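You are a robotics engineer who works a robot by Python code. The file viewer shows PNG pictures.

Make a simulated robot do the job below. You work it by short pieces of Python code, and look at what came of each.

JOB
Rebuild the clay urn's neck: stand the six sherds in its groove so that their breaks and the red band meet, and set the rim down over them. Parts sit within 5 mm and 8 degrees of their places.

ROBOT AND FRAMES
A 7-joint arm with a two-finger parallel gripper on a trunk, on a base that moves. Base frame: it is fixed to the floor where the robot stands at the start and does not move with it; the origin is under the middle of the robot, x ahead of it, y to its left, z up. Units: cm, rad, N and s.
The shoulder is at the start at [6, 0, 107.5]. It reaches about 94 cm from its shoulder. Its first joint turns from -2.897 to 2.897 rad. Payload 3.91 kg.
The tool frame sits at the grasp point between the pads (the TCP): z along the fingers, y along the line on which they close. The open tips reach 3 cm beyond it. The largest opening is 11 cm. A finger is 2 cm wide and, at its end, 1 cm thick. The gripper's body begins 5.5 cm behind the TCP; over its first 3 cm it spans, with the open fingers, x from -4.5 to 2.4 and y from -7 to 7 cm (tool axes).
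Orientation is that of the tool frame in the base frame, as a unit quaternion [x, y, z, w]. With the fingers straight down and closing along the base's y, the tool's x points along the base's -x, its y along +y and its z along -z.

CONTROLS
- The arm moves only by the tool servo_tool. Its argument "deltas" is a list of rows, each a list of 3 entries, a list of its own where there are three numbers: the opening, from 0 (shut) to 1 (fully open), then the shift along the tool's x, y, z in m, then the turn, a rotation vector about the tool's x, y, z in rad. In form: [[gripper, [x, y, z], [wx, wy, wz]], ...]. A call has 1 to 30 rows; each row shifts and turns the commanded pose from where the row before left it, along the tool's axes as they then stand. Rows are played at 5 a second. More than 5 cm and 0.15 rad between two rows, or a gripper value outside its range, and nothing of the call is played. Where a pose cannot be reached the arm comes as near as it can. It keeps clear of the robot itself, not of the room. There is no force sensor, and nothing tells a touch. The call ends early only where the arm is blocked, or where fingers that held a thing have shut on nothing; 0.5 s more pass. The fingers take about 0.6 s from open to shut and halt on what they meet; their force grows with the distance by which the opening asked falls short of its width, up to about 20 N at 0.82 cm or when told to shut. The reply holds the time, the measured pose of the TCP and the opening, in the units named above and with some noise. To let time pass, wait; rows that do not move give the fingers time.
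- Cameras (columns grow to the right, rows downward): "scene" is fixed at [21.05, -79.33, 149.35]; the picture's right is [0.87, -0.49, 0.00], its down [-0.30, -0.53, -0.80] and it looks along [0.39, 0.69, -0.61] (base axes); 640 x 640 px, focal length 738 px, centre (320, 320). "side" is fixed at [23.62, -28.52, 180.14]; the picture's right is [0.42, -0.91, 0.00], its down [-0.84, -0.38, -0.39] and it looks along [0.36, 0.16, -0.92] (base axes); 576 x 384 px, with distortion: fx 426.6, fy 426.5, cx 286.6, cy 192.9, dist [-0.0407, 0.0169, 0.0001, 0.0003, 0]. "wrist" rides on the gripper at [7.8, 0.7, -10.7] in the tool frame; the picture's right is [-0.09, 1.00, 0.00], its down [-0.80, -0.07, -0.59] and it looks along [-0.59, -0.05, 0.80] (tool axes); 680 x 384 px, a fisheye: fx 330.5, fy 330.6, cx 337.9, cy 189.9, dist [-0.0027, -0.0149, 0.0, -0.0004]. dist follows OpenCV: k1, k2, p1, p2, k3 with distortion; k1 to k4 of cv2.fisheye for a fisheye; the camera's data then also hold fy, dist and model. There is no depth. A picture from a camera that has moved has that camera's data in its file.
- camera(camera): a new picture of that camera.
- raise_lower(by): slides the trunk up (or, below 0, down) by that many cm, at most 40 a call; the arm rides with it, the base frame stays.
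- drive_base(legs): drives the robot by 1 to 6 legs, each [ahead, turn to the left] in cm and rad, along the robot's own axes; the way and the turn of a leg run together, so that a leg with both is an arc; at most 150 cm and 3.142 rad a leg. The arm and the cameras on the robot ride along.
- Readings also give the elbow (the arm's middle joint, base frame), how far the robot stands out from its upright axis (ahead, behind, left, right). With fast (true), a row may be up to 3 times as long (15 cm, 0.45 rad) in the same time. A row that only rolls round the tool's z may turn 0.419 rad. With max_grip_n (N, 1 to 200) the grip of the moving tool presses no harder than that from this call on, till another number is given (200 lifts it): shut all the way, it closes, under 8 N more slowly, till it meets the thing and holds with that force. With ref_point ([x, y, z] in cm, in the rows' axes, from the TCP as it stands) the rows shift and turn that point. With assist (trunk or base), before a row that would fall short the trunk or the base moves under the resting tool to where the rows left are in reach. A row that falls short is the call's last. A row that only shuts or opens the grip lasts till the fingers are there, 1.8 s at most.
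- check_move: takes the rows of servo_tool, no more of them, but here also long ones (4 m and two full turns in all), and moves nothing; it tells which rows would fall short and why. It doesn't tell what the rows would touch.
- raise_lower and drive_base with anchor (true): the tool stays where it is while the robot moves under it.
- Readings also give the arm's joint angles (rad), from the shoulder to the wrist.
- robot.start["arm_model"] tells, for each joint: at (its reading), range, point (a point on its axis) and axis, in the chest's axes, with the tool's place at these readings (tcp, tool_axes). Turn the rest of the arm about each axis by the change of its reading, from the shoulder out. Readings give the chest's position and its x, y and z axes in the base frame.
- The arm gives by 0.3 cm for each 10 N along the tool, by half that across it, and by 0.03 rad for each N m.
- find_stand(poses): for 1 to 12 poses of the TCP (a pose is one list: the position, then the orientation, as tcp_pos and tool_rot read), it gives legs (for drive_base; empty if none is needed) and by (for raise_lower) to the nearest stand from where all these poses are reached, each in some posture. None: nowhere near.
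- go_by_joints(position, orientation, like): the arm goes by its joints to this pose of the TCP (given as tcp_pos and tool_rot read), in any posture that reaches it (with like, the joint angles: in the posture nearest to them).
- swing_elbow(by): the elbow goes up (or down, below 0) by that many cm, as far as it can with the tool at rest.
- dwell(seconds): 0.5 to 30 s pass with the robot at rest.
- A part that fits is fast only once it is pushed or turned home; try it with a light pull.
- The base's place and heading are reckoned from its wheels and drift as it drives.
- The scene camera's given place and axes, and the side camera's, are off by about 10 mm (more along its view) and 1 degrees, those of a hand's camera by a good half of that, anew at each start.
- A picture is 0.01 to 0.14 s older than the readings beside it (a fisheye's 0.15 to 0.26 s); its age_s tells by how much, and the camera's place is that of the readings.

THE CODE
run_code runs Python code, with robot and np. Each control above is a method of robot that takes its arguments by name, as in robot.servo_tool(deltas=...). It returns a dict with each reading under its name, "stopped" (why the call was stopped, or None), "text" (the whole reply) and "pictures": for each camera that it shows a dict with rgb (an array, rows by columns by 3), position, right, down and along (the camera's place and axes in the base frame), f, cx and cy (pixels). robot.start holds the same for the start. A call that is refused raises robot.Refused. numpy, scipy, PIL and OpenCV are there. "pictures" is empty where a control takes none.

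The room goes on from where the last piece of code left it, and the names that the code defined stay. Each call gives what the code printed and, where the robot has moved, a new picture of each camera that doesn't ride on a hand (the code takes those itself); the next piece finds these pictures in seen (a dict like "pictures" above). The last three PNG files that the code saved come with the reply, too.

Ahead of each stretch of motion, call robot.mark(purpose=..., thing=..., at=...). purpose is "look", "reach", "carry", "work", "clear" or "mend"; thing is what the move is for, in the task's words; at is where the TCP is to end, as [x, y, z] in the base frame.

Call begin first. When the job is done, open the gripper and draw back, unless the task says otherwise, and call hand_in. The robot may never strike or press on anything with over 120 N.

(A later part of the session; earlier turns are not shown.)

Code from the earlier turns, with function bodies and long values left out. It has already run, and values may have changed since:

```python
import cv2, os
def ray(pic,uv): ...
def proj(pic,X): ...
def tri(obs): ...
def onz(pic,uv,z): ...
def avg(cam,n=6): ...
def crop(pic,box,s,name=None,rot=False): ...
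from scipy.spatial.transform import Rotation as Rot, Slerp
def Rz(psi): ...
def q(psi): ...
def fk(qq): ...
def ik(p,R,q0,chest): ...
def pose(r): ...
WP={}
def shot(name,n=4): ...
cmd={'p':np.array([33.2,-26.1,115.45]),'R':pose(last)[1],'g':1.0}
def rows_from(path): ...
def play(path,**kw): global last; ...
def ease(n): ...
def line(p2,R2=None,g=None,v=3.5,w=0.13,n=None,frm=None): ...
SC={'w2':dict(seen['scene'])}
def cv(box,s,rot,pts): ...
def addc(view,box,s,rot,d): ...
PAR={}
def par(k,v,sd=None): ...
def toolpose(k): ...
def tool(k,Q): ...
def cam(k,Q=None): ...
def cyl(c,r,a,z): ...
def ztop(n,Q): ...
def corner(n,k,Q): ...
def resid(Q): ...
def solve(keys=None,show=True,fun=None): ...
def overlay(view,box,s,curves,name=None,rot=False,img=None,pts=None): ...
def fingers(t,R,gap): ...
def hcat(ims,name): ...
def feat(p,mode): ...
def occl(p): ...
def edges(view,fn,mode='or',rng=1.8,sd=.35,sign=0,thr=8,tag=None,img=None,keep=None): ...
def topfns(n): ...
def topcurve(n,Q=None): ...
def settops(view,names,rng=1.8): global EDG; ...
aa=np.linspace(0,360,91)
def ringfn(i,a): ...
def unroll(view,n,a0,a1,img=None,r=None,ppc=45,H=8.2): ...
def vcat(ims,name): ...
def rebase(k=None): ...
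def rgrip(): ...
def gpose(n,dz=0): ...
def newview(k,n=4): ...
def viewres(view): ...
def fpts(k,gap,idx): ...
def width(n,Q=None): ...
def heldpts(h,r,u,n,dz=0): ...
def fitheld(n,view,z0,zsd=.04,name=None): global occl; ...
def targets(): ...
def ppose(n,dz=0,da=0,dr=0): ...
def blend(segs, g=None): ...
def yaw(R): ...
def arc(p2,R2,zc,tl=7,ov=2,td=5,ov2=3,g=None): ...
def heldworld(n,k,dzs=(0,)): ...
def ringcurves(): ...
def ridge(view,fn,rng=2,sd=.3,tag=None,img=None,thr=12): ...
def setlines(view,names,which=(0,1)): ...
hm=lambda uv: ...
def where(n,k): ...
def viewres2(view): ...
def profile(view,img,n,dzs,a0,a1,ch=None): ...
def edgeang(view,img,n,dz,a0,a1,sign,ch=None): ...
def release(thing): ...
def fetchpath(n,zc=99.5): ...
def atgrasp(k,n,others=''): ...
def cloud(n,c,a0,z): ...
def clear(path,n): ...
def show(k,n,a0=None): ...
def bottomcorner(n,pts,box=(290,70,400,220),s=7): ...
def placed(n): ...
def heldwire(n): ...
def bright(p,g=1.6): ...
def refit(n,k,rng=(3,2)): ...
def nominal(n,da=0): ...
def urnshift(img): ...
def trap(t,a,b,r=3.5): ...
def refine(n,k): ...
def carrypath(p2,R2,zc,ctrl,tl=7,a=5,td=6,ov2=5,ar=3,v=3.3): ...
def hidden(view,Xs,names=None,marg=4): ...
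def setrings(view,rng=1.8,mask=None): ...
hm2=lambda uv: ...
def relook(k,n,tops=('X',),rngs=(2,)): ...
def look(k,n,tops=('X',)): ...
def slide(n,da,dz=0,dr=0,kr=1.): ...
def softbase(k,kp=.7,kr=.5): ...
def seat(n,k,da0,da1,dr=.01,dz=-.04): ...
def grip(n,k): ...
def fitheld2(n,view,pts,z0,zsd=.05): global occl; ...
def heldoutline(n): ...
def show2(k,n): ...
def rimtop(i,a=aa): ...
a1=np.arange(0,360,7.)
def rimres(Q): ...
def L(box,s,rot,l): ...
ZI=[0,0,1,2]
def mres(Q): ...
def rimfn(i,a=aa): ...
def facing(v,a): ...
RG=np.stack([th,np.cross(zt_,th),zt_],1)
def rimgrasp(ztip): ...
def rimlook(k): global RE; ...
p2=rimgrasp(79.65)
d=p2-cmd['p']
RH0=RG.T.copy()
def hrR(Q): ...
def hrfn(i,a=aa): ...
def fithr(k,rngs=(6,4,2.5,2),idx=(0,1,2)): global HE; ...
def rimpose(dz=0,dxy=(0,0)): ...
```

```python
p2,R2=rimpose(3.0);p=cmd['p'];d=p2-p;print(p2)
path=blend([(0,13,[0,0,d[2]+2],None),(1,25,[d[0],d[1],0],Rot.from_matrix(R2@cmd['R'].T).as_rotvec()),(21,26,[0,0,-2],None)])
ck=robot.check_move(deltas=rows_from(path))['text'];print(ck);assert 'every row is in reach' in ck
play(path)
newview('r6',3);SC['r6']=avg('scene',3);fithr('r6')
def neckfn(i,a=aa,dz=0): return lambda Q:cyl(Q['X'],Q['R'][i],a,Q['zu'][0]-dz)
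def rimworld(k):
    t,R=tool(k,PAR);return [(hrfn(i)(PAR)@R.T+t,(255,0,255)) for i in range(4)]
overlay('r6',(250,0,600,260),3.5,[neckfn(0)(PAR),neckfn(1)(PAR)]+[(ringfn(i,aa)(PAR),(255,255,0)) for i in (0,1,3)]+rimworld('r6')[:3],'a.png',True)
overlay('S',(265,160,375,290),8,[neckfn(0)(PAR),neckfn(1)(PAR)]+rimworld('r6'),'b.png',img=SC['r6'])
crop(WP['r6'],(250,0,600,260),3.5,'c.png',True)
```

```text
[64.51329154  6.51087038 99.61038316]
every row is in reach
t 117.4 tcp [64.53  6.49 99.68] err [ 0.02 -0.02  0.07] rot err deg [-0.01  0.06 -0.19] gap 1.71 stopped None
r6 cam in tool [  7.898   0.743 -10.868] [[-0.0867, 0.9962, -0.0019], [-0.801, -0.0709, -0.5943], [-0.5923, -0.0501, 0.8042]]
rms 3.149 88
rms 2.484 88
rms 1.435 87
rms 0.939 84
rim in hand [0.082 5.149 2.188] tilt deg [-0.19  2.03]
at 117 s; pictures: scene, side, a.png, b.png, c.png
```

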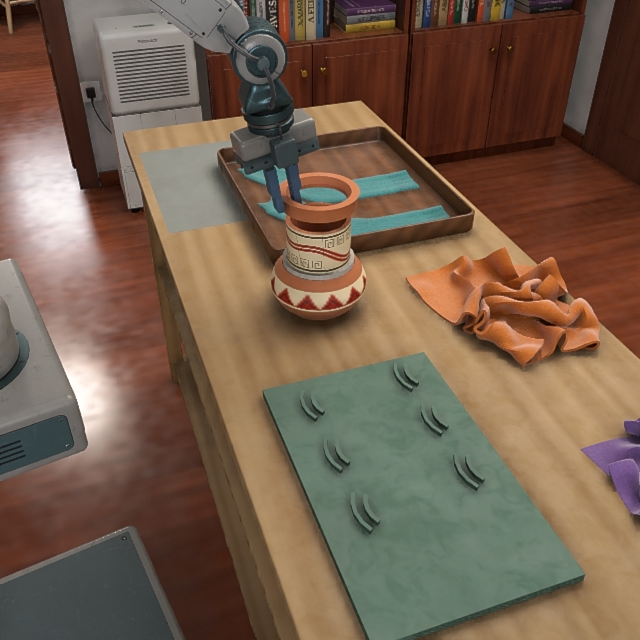

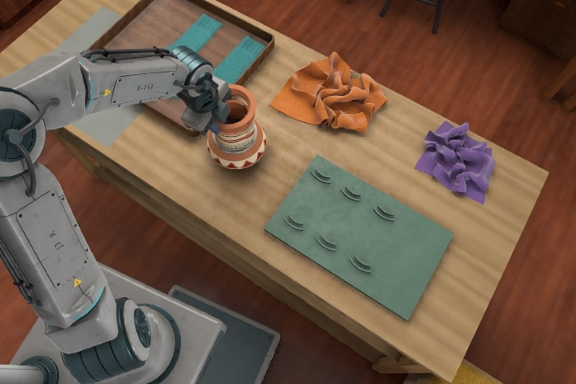

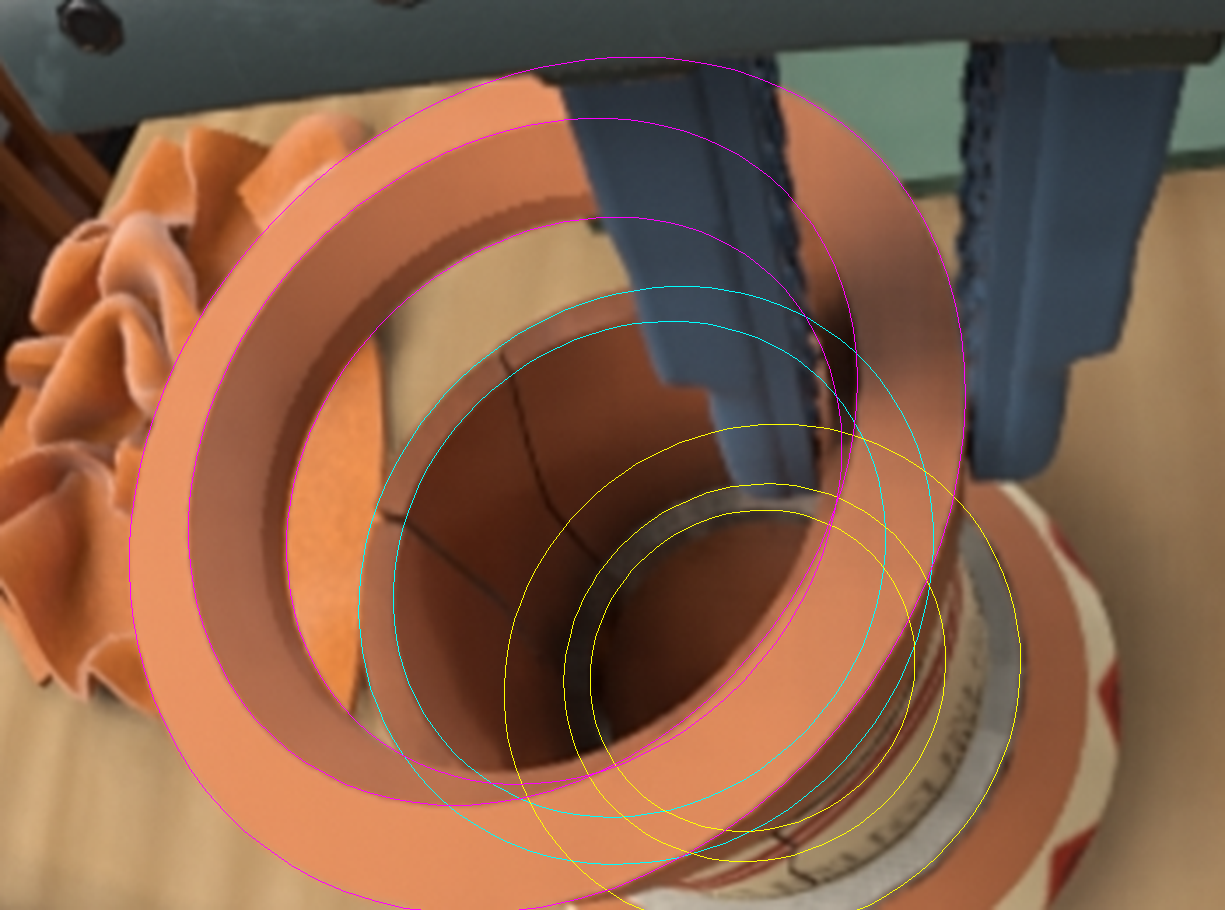

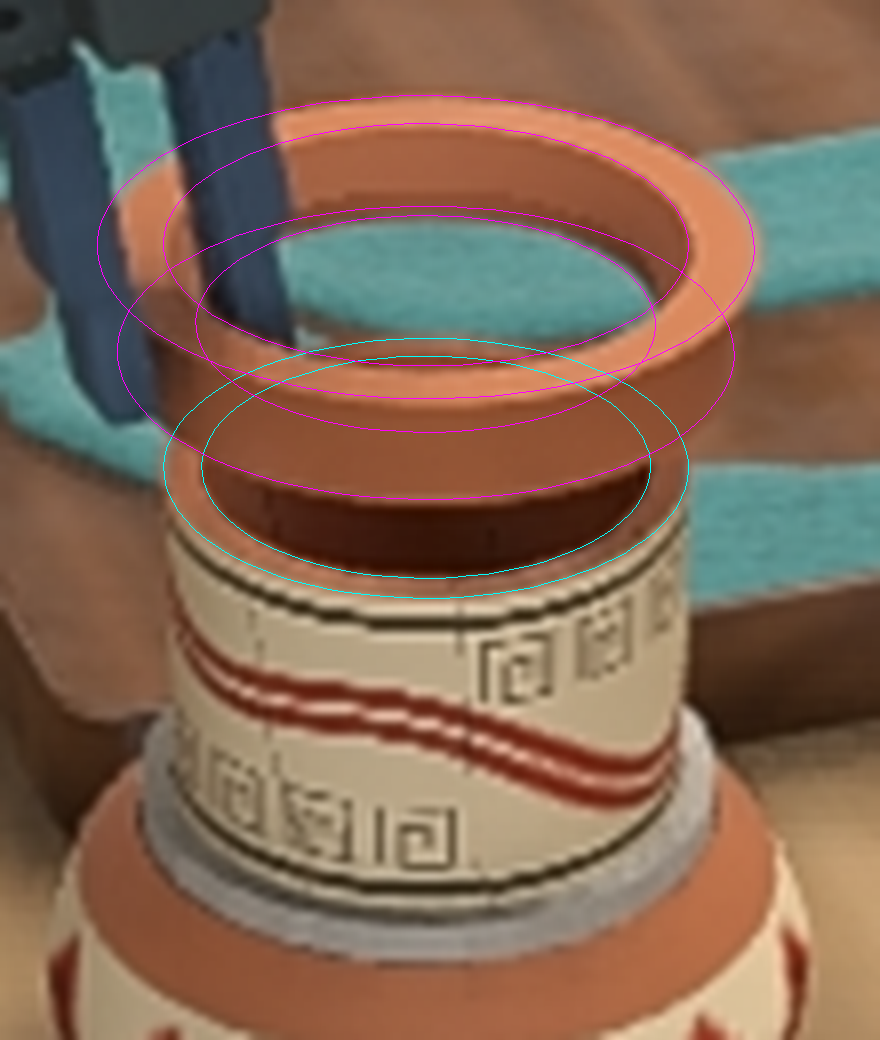

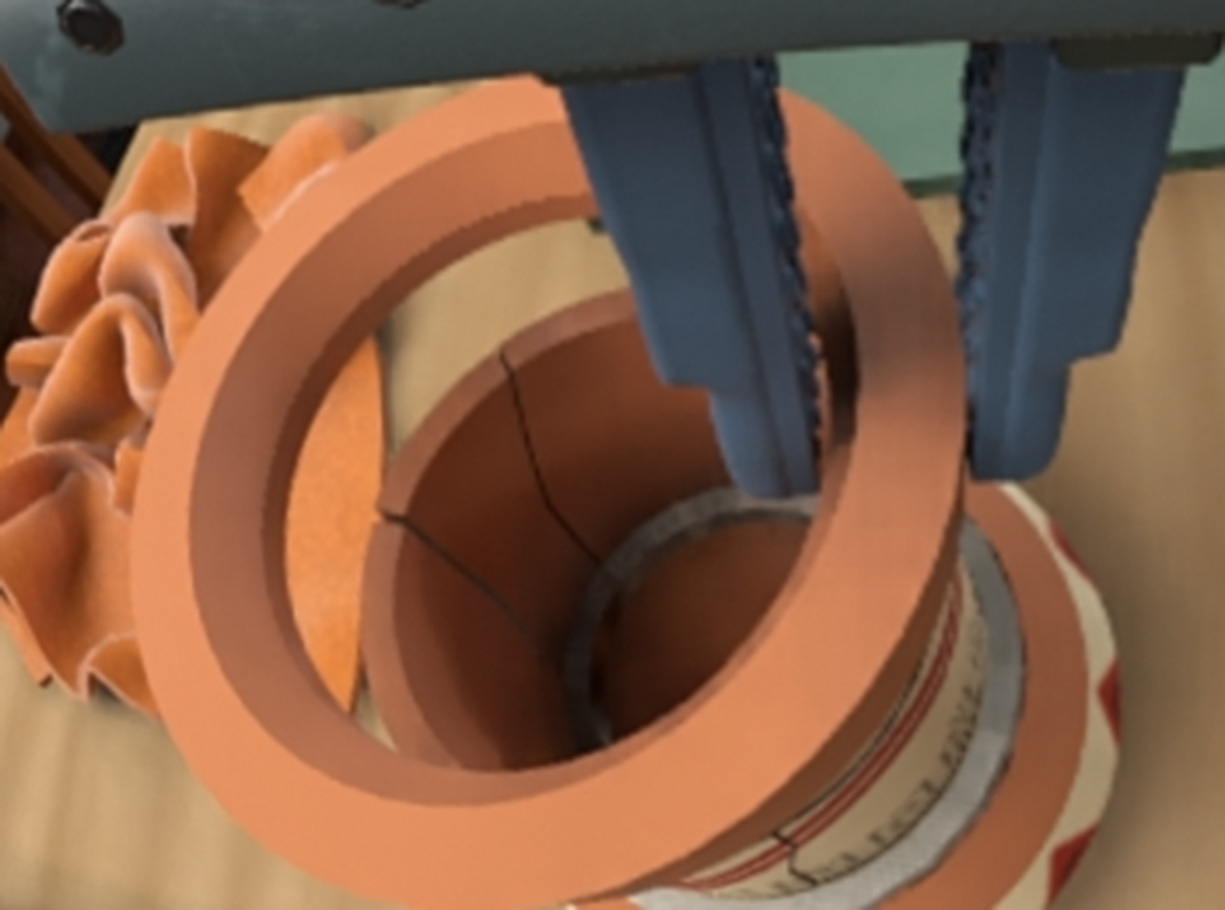

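```python
from matplotlib.path import Path as MPath
```

```text
Traceback (most recent call last):
  File "code62", line 2, in <module>
    from matplotlib.path import Path as MPath
ModuleNotFoundError: No module named 'matplotlib'
at 117 s; pictures: none, as the robot has not moved
```

```python
def sdist(poly,uv):
    c=poly.astype(np.float32);return np.array([cv2.pointPolygonTest(c,(float(u),float(v)),True) for u,v in uv])
def necklook(k,useS=True):
    a=np.arange(0,360,5.);c=cam('T')
    hole=proj(c,hrfn(2)(PAR));hole2=proj(c,cyl([0,0],4.2,aa,-1.2)@hrR(PAR).T+PAR['hr'][:3]);o1=proj(c,hrfn(0)(PAR));o2=proj(c,hrfn(3)(PAR))
    def vis(fn):
        uv=proj(cam(k),fn(PAR));return ((sdist(hole,uv)>3)&(sdist(hole2,uv)>3))|((sdist(o1,uv)<-3)&(sdist(o2,uv)<-3))
    for rng in (3,2):
        E=[]
        for i in (0,1):
            fn=neckfn(i,a);E.append(edges(k,fn,'rgb',rng,keep=vis(fn),sd=.6))
        for i in (0,3):
            fn=ringfn(i,a);E.append(edges(k,fn,'b',rng,sign=1 if i==0 else -1,keep=vis(fn)&~hidden(k,fn(PAR)),sd=.5))
        if useS:
            for i in (0,1,3):
                def fn(Q,i=i):
                    t,R=tool(k,Q);return hrfn(i,a)(Q)@R.T+t
                fc=cyl([0,0],1,a-240,0)[:,0]
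                E.append(edges('S',fn,'rgb',2,img=SC[k],sd=.6,keep=((abs(a-175)>35)&((fc>.2) if i==3 else True))))
        E=[e for e in E if e]
        solve(['v'+k],show=rng==2,fun=lambda Q:np.concatenate([((proj(cam(e[0],Q),e[1](Q))-e[2])*e[3]).sum(1)/e[4] for e in E]+[Q['v'+k]/np.array([.1]*3+[.002]*3)]))
    t,R=tool(k,PAR);Rr=R@hrR(PAR);cen=t+R@PAR['hr'][:3]-1.6*Rr[:,2]
    print('rim seat offset',(cen-[*PAR['X'][:2],PAR['zu'][0]]).round(3),'axis deg',np.degrees(Rr[:2,2]).round(2))
    overlay(k,(250,0,600,260),3.5,[neckfn(0)(PAR),neckfn(1)(PAR)]+rimworld(k)[:3],'a.png',True,pts=np.concatenate([e[2] for e in E if e[0]==k]))
    overlay('S',(265,160,375,290),8,rimworld(k),'b.png',img=SC[k])
necklook('r6',False);necklook('r6')
```

```text
rms 0.997 87
rms 0.865 88
vr6 [-0.011  0.011 -0.025  0.001 -0.     0.   ] +- [0.025 0.028 0.02  0.002 0.002 0.002]
rim seat offset [0.003 0.047 3.048] axis deg [0.34 0.06]
rms 0.713 203
rms 0.657 198
vr6 [ 0.038 -0.08  -0.047  0.007  0.003 -0.   ] +- [0.021 0.021 0.015 0.002 0.002 0.002]
rim seat offset [ 0.042 -0.028  3.009] axis deg [ 0.5  -0.28]
at 117 s; pictures: a.png, b.png
```

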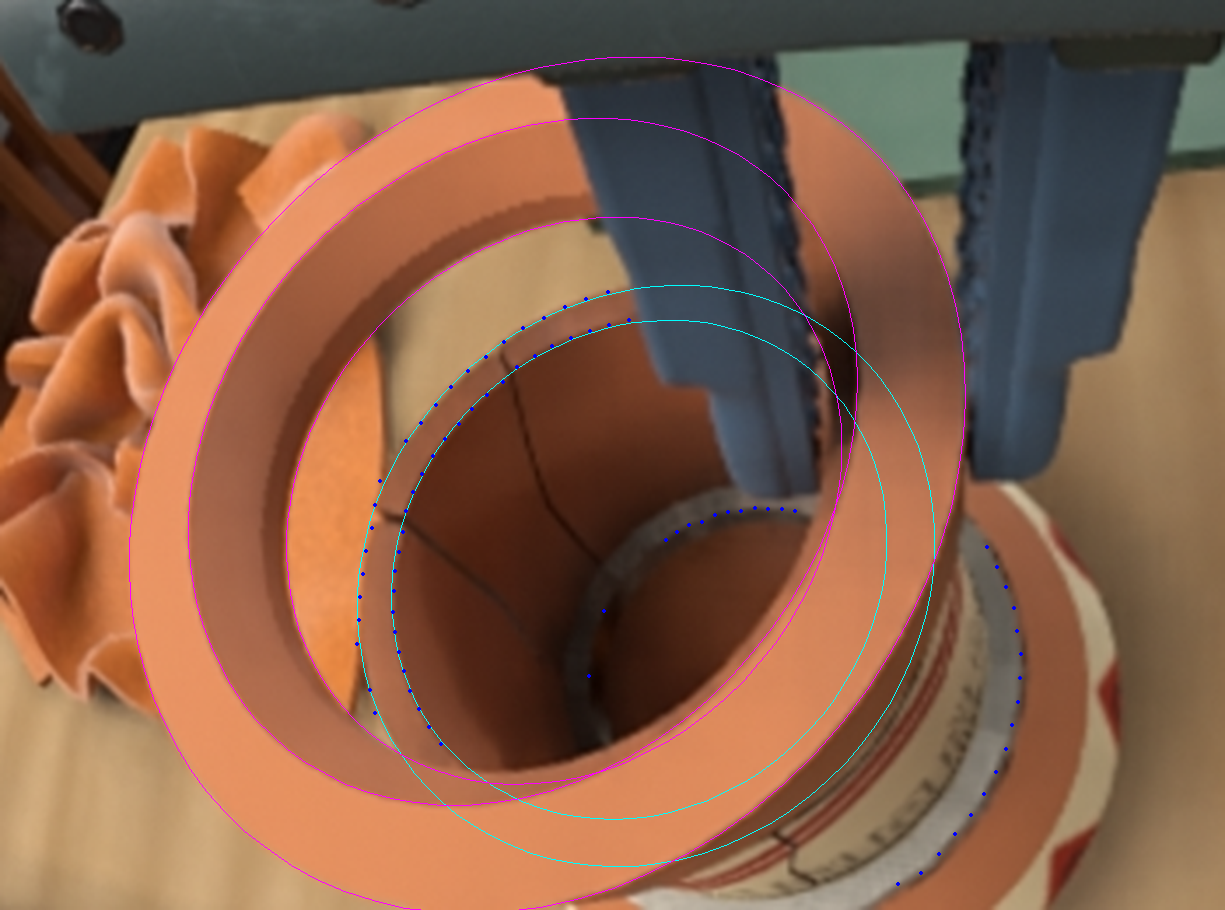

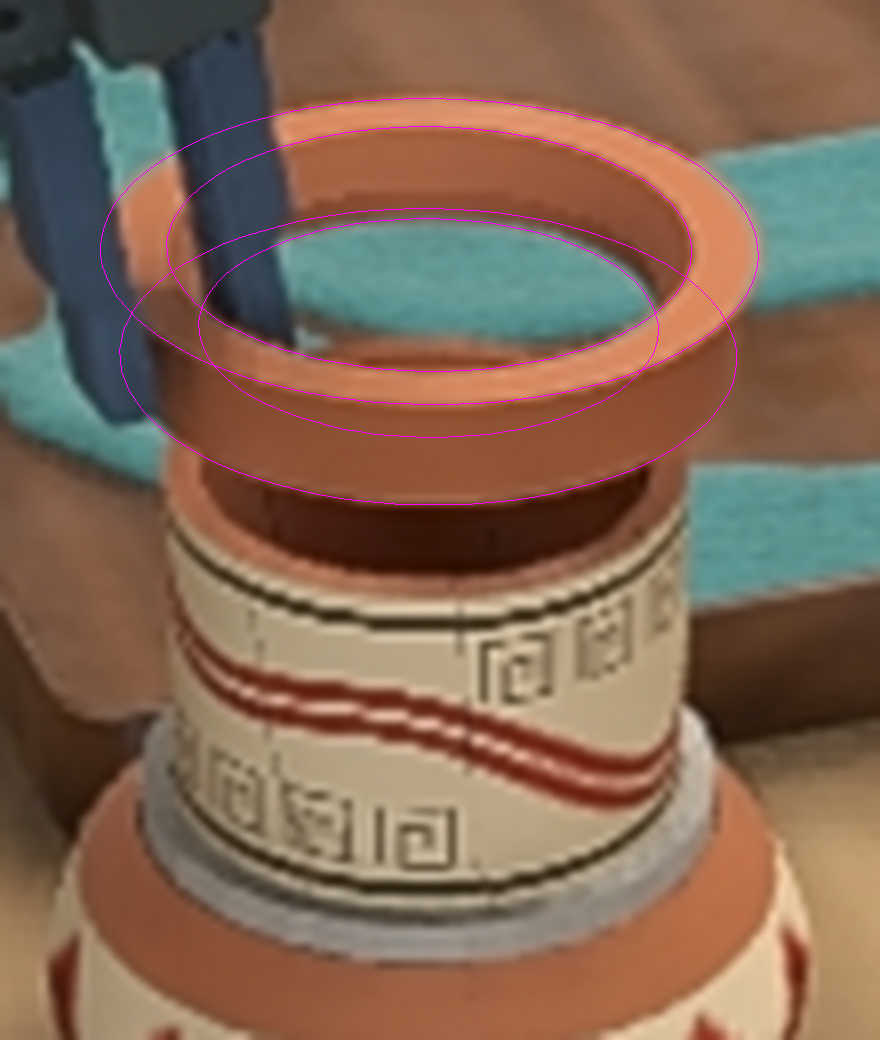

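```python
PAR['vr6']=np.array([.015,-.03,-.035,.002,.001,0]);softbase('r6',.7,.3)
p2,R2=rimpose(1.05)
play(line(p2,R2,n=4))
newview('r7',3);SC['r7']=avg('scene',3);fithr('r7',(2,2),(0,1));necklook('r7',False);v1=PAR['vr7'].copy();necklook('r7')
```

```text
t 118.5 tcp [64.61  6.45 97.73] err [ 0.11 -0.05  0.07] rot err deg [ 0.31 -0.01 -0.15] gap 1.71 stopped None
r7 cam in tool [  7.743   0.76  -10.735] [[-0.0855, 0.9964, -0.0032], [-0.7989, -0.0704, -0.5973], [-0.5953, -0.0484, 0.8021]]
rms 0.888 65
rms 0.892 65
rim in hand [0.087 5.145 2.182] tilt deg [-0.06  2.14]
rms 0.817 72
rms 0.804 75
vr7 [ 0.016 -0.045  0.013 -0.    -0.    -0.   ] +- [0.021 0.025 0.019 0.002 0.002 0.002]
rim seat offset [ 0.143 -0.126  1.133] axis deg [-0.01 -0.28]
rms 0.908 182
rms 1.054 190
vr7 [ 0.032 -0.157 -0.099  0.005 -0.002 -0.   ] +- [0.02  0.022 0.017 0.002 0.002 0.002]
rim seat offset [ 0.162 -0.225  1.025] axis deg [-0.08 -0.57]
at 118 s; pictures: scene, side, a.png, b.png
```

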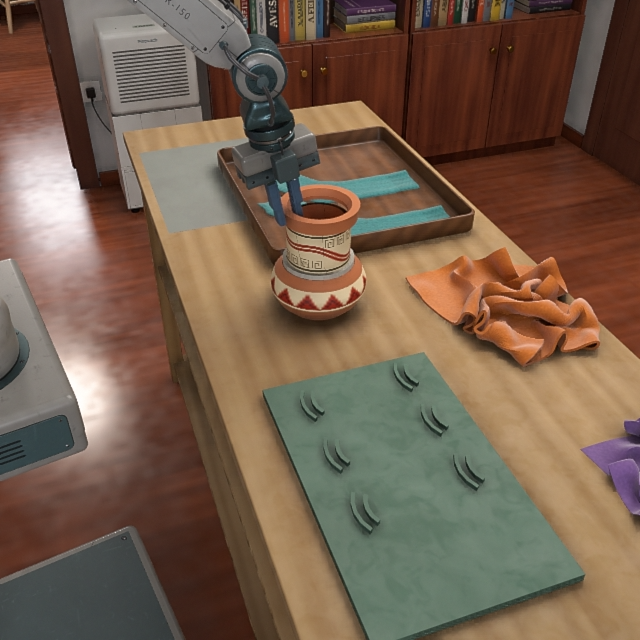

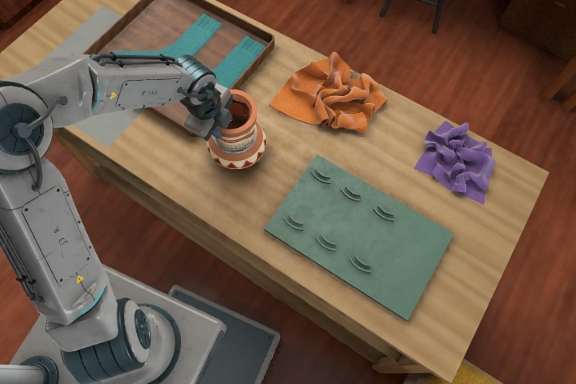

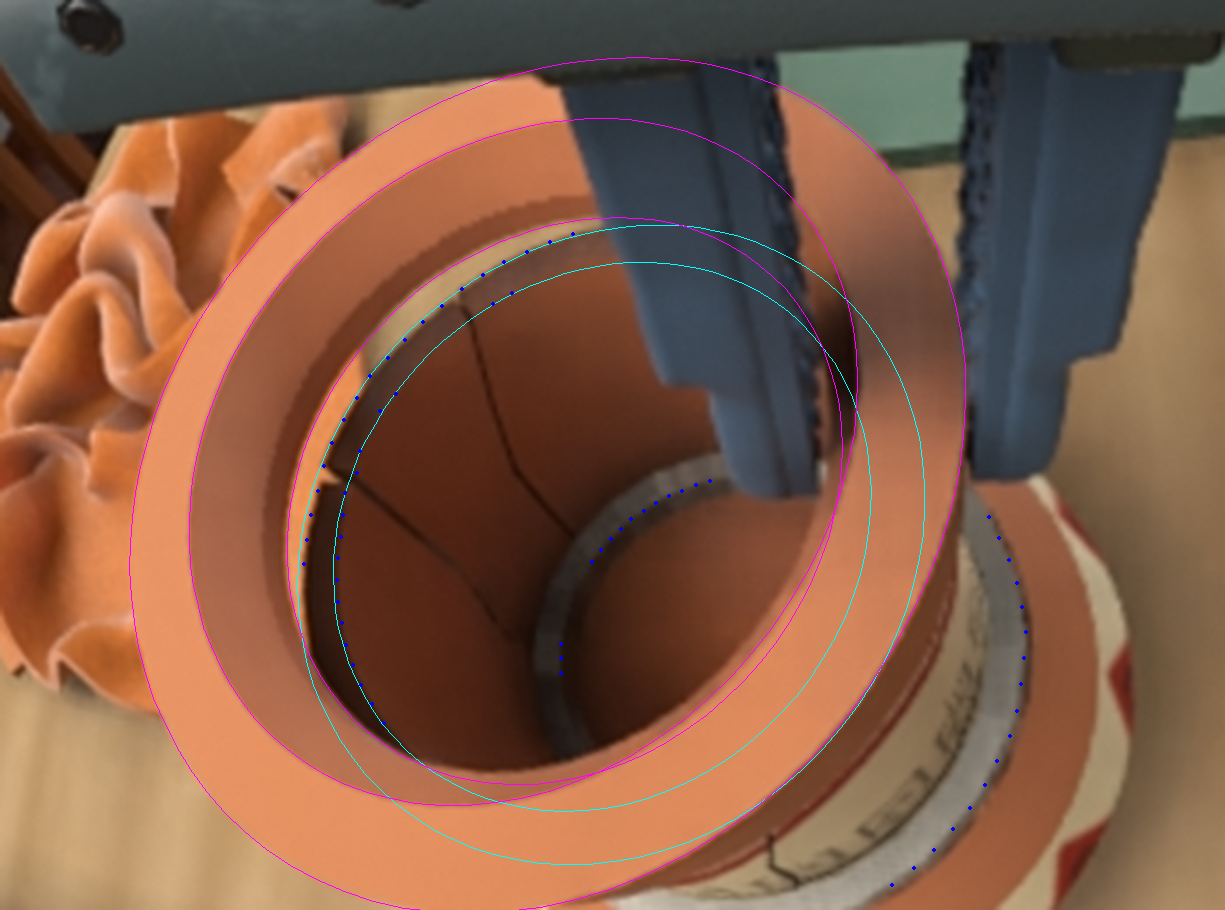

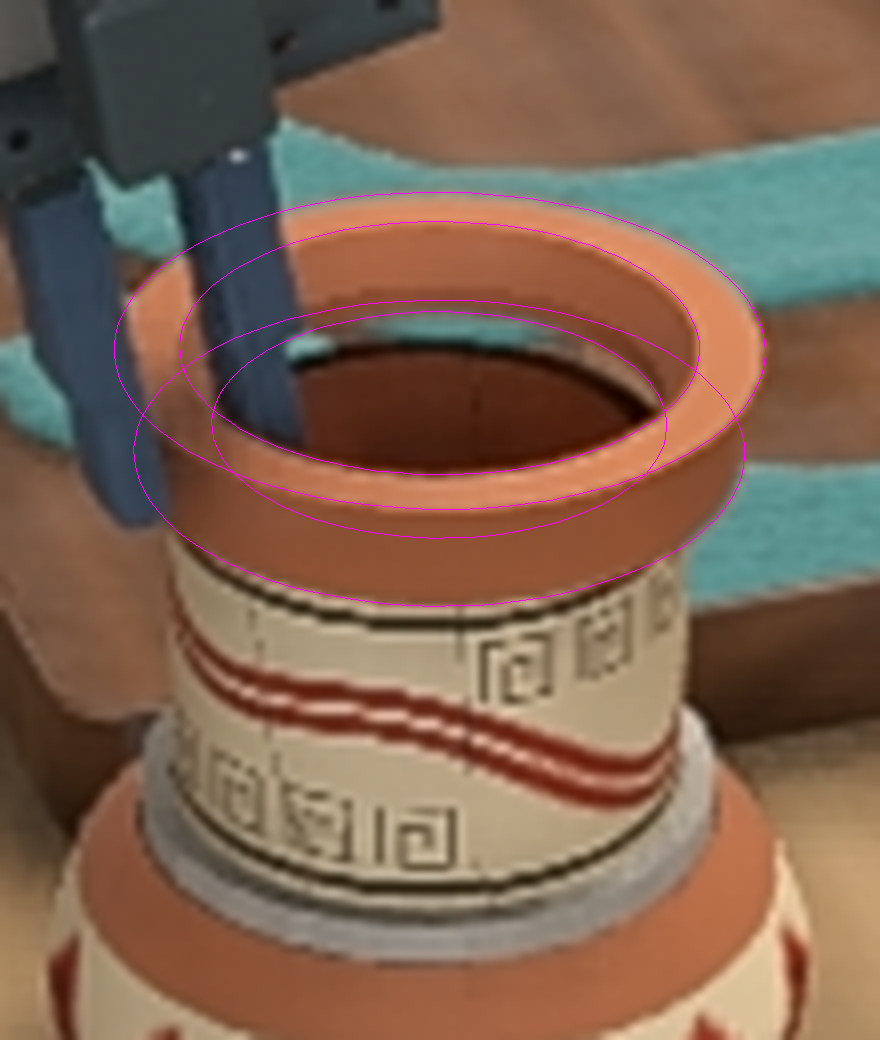

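```python
play(blend([(0,2,[-.115,.125,0],None),(1,7,[0,0,-1.08],None)]))
newview('r8',3);SC['r8']=avg('scene',3);fithr('r8',(4,2,2),(0,1));necklook('r8',False);necklook('r8');urnshift(SC['r8'])
crop(bright(WP['r8'],1.2),(250,0,600,260),3.5,'c.png',True)
```

```text
t 120.1 tcp [64.31  6.55 96.68] err [-0.07 -0.08  0.1 ] rot err deg [-0.11 -0.25 -0.11] gap 1.71 stopped None
r8 cam in tool [  7.902   0.847 -10.799] [[-0.0876, 0.9961, -0.0015], [-0.8017, -0.0713, -0.5933], [-0.5912, -0.0507, 0.8049]]
rms 2.37 69
rms 1.106 68
rms 1.096 68
rim in hand [0.086 5.146 2.191] tilt deg [-0.07  2.16]
rms 0.92 36
rms 0.971 39
vr8 [ 0.136  0.068 -0.027  0.    -0.001  0.   ] +- [0.026 0.028 0.039 0.002 0.002 0.002]
rim seat offset [0.012 0.181 0.077] axis deg [-0.22 -0.04]
rms 0.636 158
rms 0.596 155
vr8 [ 0.133  0.018 -0.097  0.002 -0.002  0.   ] +- [0.02  0.022 0.02  0.002 0.002 0.002]
rim seat offset [0.013 0.135 0.012] axis deg [-0.28 -0.12]
urn shift px [0.03 0.06] 0.998
at 120 s; pictures: scene, side, a.png, b.png, c.png
```

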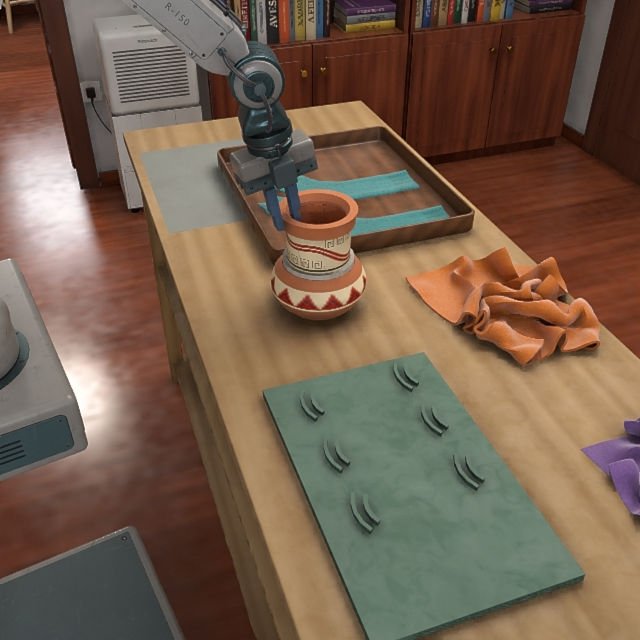

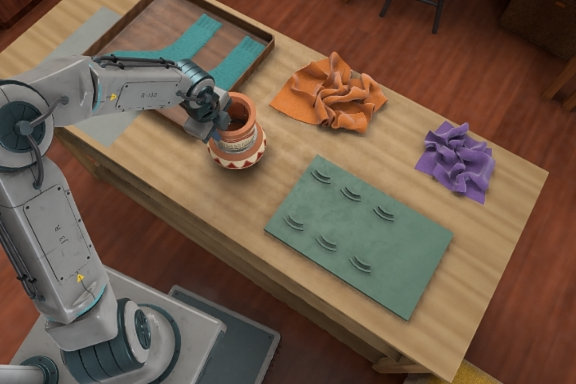

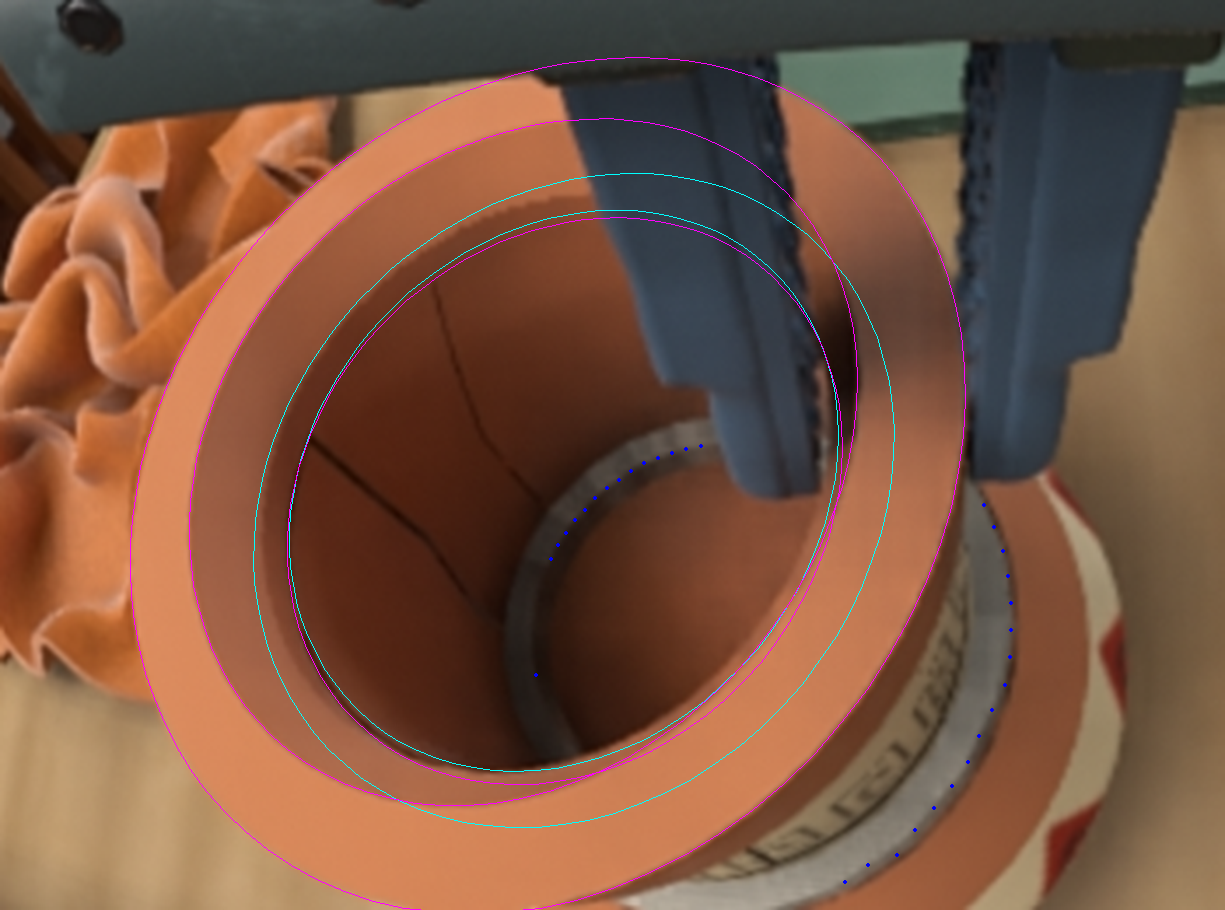

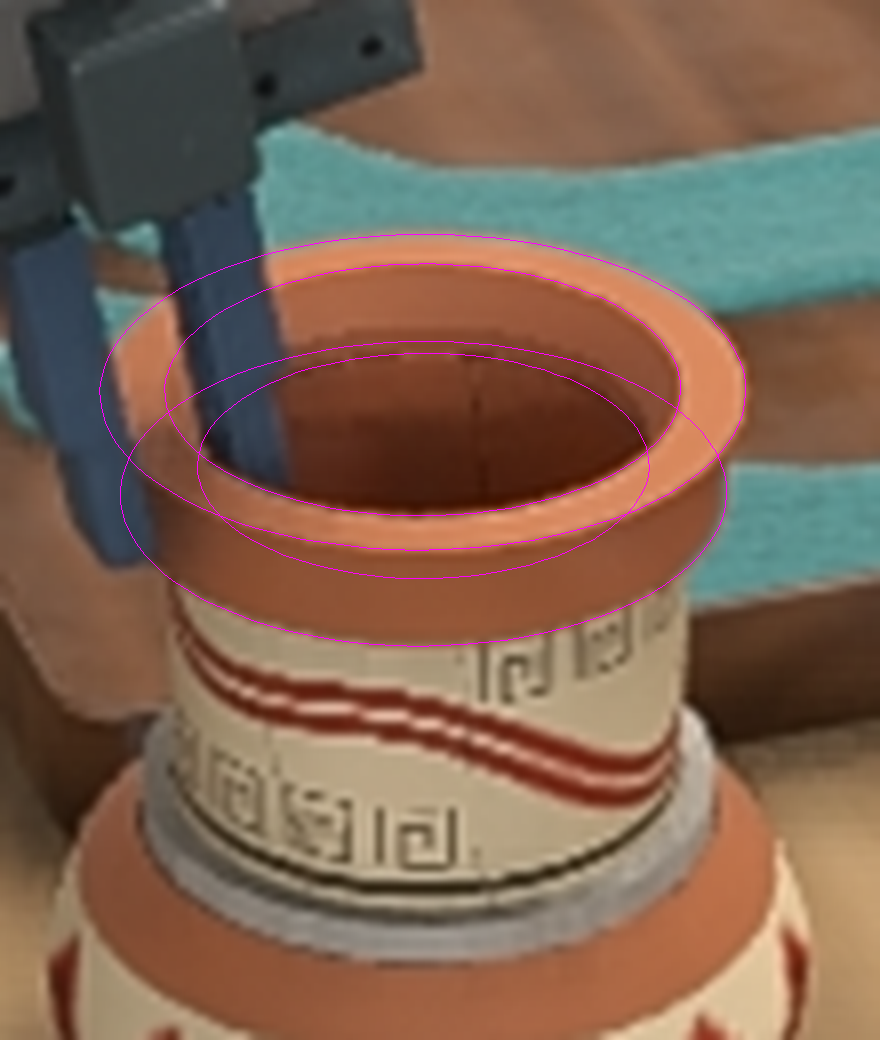

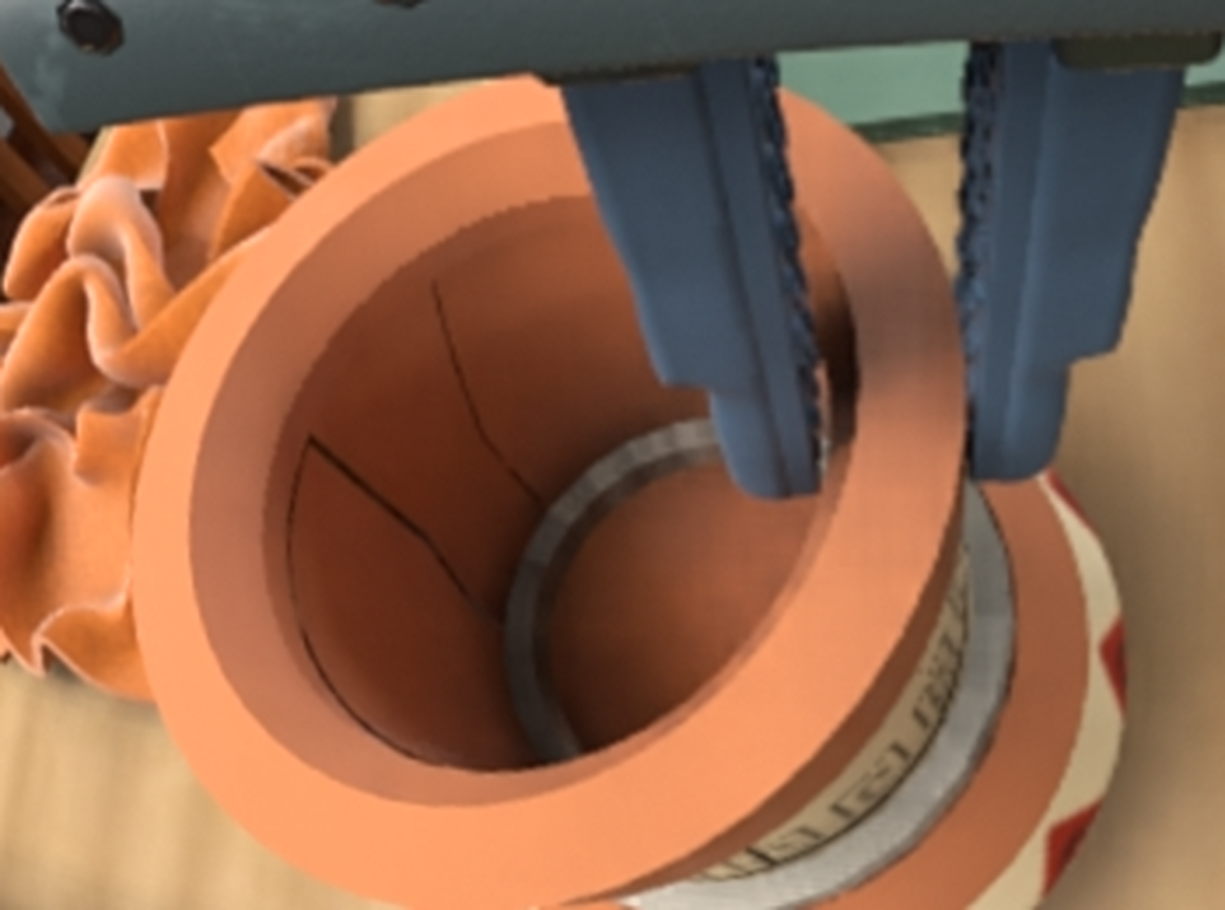

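```python
robot.mark(purpose='work',thing='rim',at=[float(x) for x in cmd['p']+[0,-.09,-.25]])
play(blend([(0,1,[0,-.09,0],None),(0,3,[0,0,-.25],None)]))
newview('r9',3);SC['r9']=avg('scene',3);fithr('r9',(5,3,2),(0,1));necklook('r9');urnshift(SC['r9'])
crop(bright(WP['r9'],1.2),(250,0,600,260),3.5,'a.png',True)
```

```text
t 120.8 tcp [64.29  6.53 96.68] err [-0.09 -0.01  0.35] rot err deg [-0.11 -0.41 -0.11] gap 1.71 stopped None
r9 cam in tool [  7.902   0.868 -10.797] [[-0.0874, 0.9962, -0.0003], [-0.8016, -0.0704, -0.5936], [-0.5914, -0.0516, 0.8047]]
rms 2.83 70
rms 1.84 69
rms 0.857 67
rim in hand [0.088 5.147 2.191] tilt deg [-0.11  2.19]
rms 0.542 153
rms 0.543 154
vr9 [ 0.111 -0.    -0.089  0.003 -0.001  0.   ] +- [0.019 0.024 0.02  0.002 0.002 0.002]
rim seat offset [-0.022  0.099  0.027] axis deg [-0.31 -0.15]
urn shift px [0.02 0.06] 0.998
at 121 s; pictures: scene, side, b.png, a.png
```

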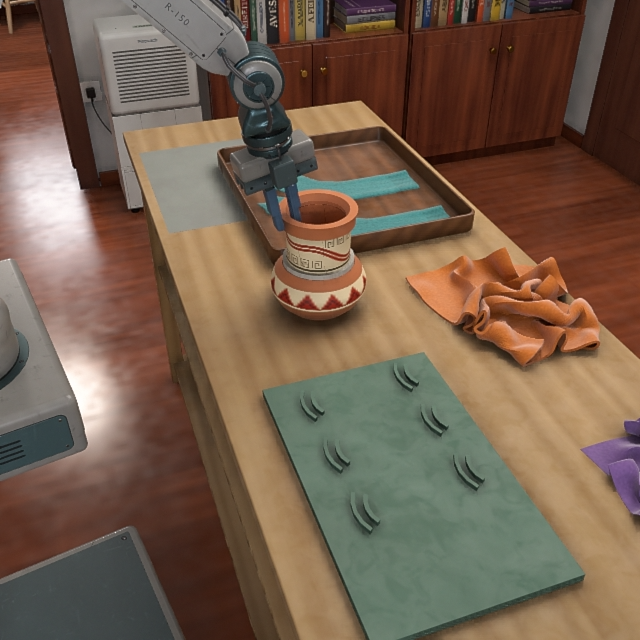

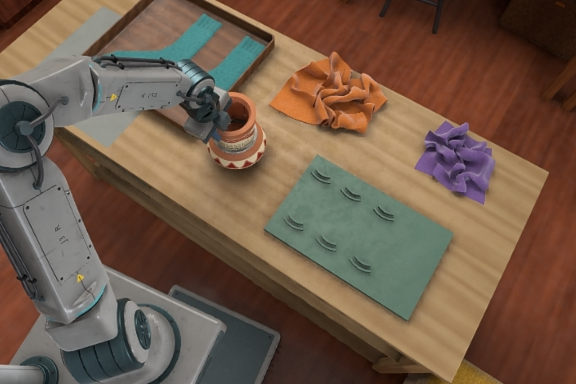

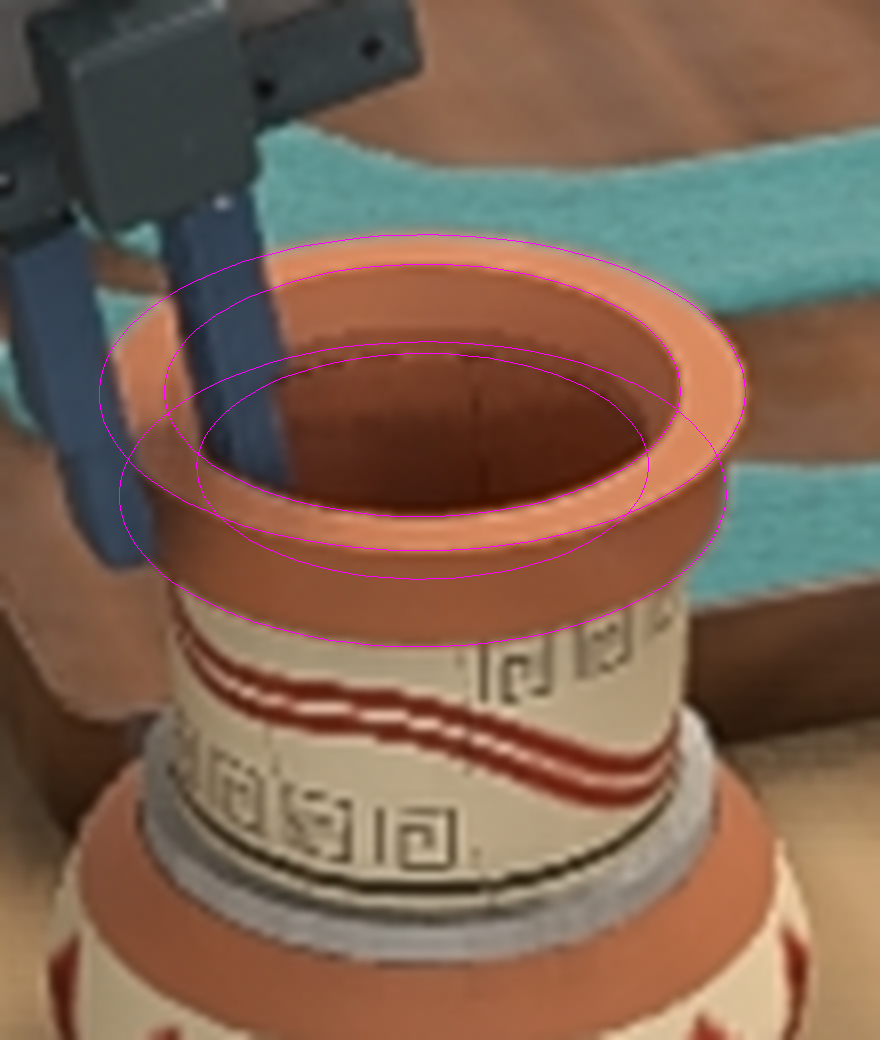

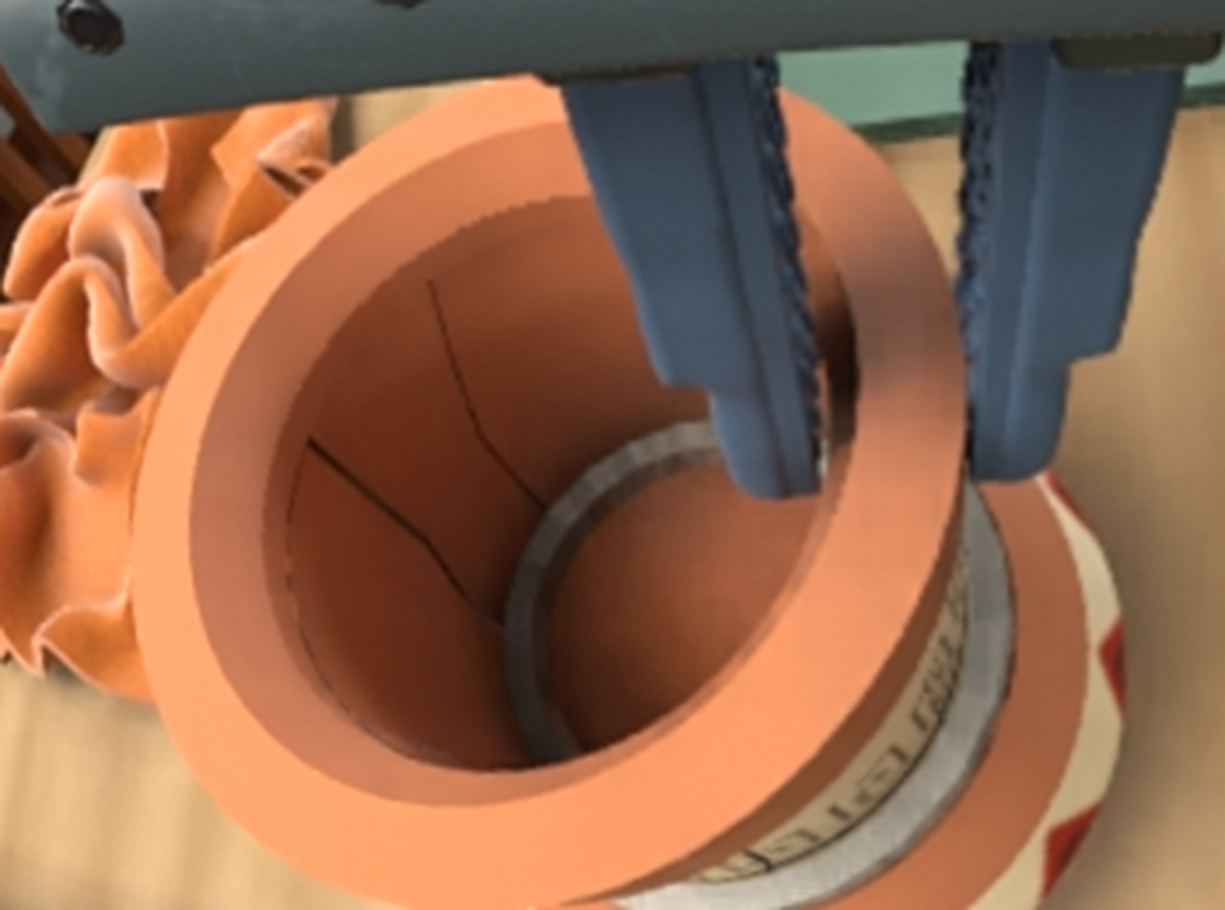

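```python
robot.mark(purpose='clear',thing='rim',at=[54,6,110])
play([(cmd['p']+[0,0,.1],cmd['R'],3.0/11),(cmd['p']+[0,0,.1],cmd['R'],4.5/11)])
up=-cmd['R'][:,2]*13.5;d=np.array([54,6,110.])-cmd['p']-up
path=blend([(0,10,up,None),(4,13,d,None)],(6,11,1.0))
ck=robot.check_move(deltas=rows_from(path))['text'];print(ck);assert 'every row is in reach' in ck
play(path)
newview('z',4);SC['z']=avg('scene',6);DZ=avg('side',6);urnshift(SC['z'])
par('fin',[*PAR['X'][:2],PAR['zu'][0]+1.6,0,0])
def finfn(i,a=a1): return lambda Q:cyl([0,0],Q['rr'][i],a,Q['rz'][ZI[i]]-Q['rz'][0])@Rot.from_rotvec([*Q['fin'][3:],0]).as_matrix().T+Q['fin'][:3]
for rng in (3,2):
    RE=[e for e in [edges(v,finfn(i),'rgb',rng,img=im,keep=None if i<3 else cyl([0,0],1,a1-az,0)[:,0]>.5) for v,im,az in (('S',SC['z'],240),('z',None,160)) for i in (0,1,3)] if e]
    solve(['fin','vz'],show=False,fun=lambda Q:np.r_[rimres(Q),Q['vz']/np.array([.1]*3+[.002]*3)])
print('rim offset',(PAR['fin'][:3]-[*PAR['X'][:2],PAR['zu'][0]+1.6]).round(2),'tilt',np.degrees(PAR['fin'][3:]).round(2))
crop(SC['z'],(255,175,385,330),6,'a.png');crop(WP['z'],(0,0,680,384),2,'b.png',True);crop(DZ,(190,80,285,180),8,'c.png')
```

```text
t 121.3 tcp [64.41  6.59 96.35] err [ 0.03  0.05 -0.08] rot err deg [ 0.06  0.08 -0.01] gap 4.51 stopped None
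every row is in reach
t 124.3 tcp [ 54.14   5.85 110.06] err [ 0.14 -0.15  0.06] rot err deg [ 0.22 -0.1  -0.08] gap 10.97 stopped None
z cam in tool [  7.931   0.694 -10.778] [[-0.0865, 0.9962, 0.0007], [-0.8012, -0.0691, -0.5943], [-0.5921, -0.052, 0.8041]]
urn shift px [0.02 0.06] 0.998
rms 1.54 201
rms 0.814 207
rim offset [ 0.    0.11 -0.02] tilt [ 0.14 -0.04]
at 124 s; pictures: scene, side, a.png, b.png, c.png
```

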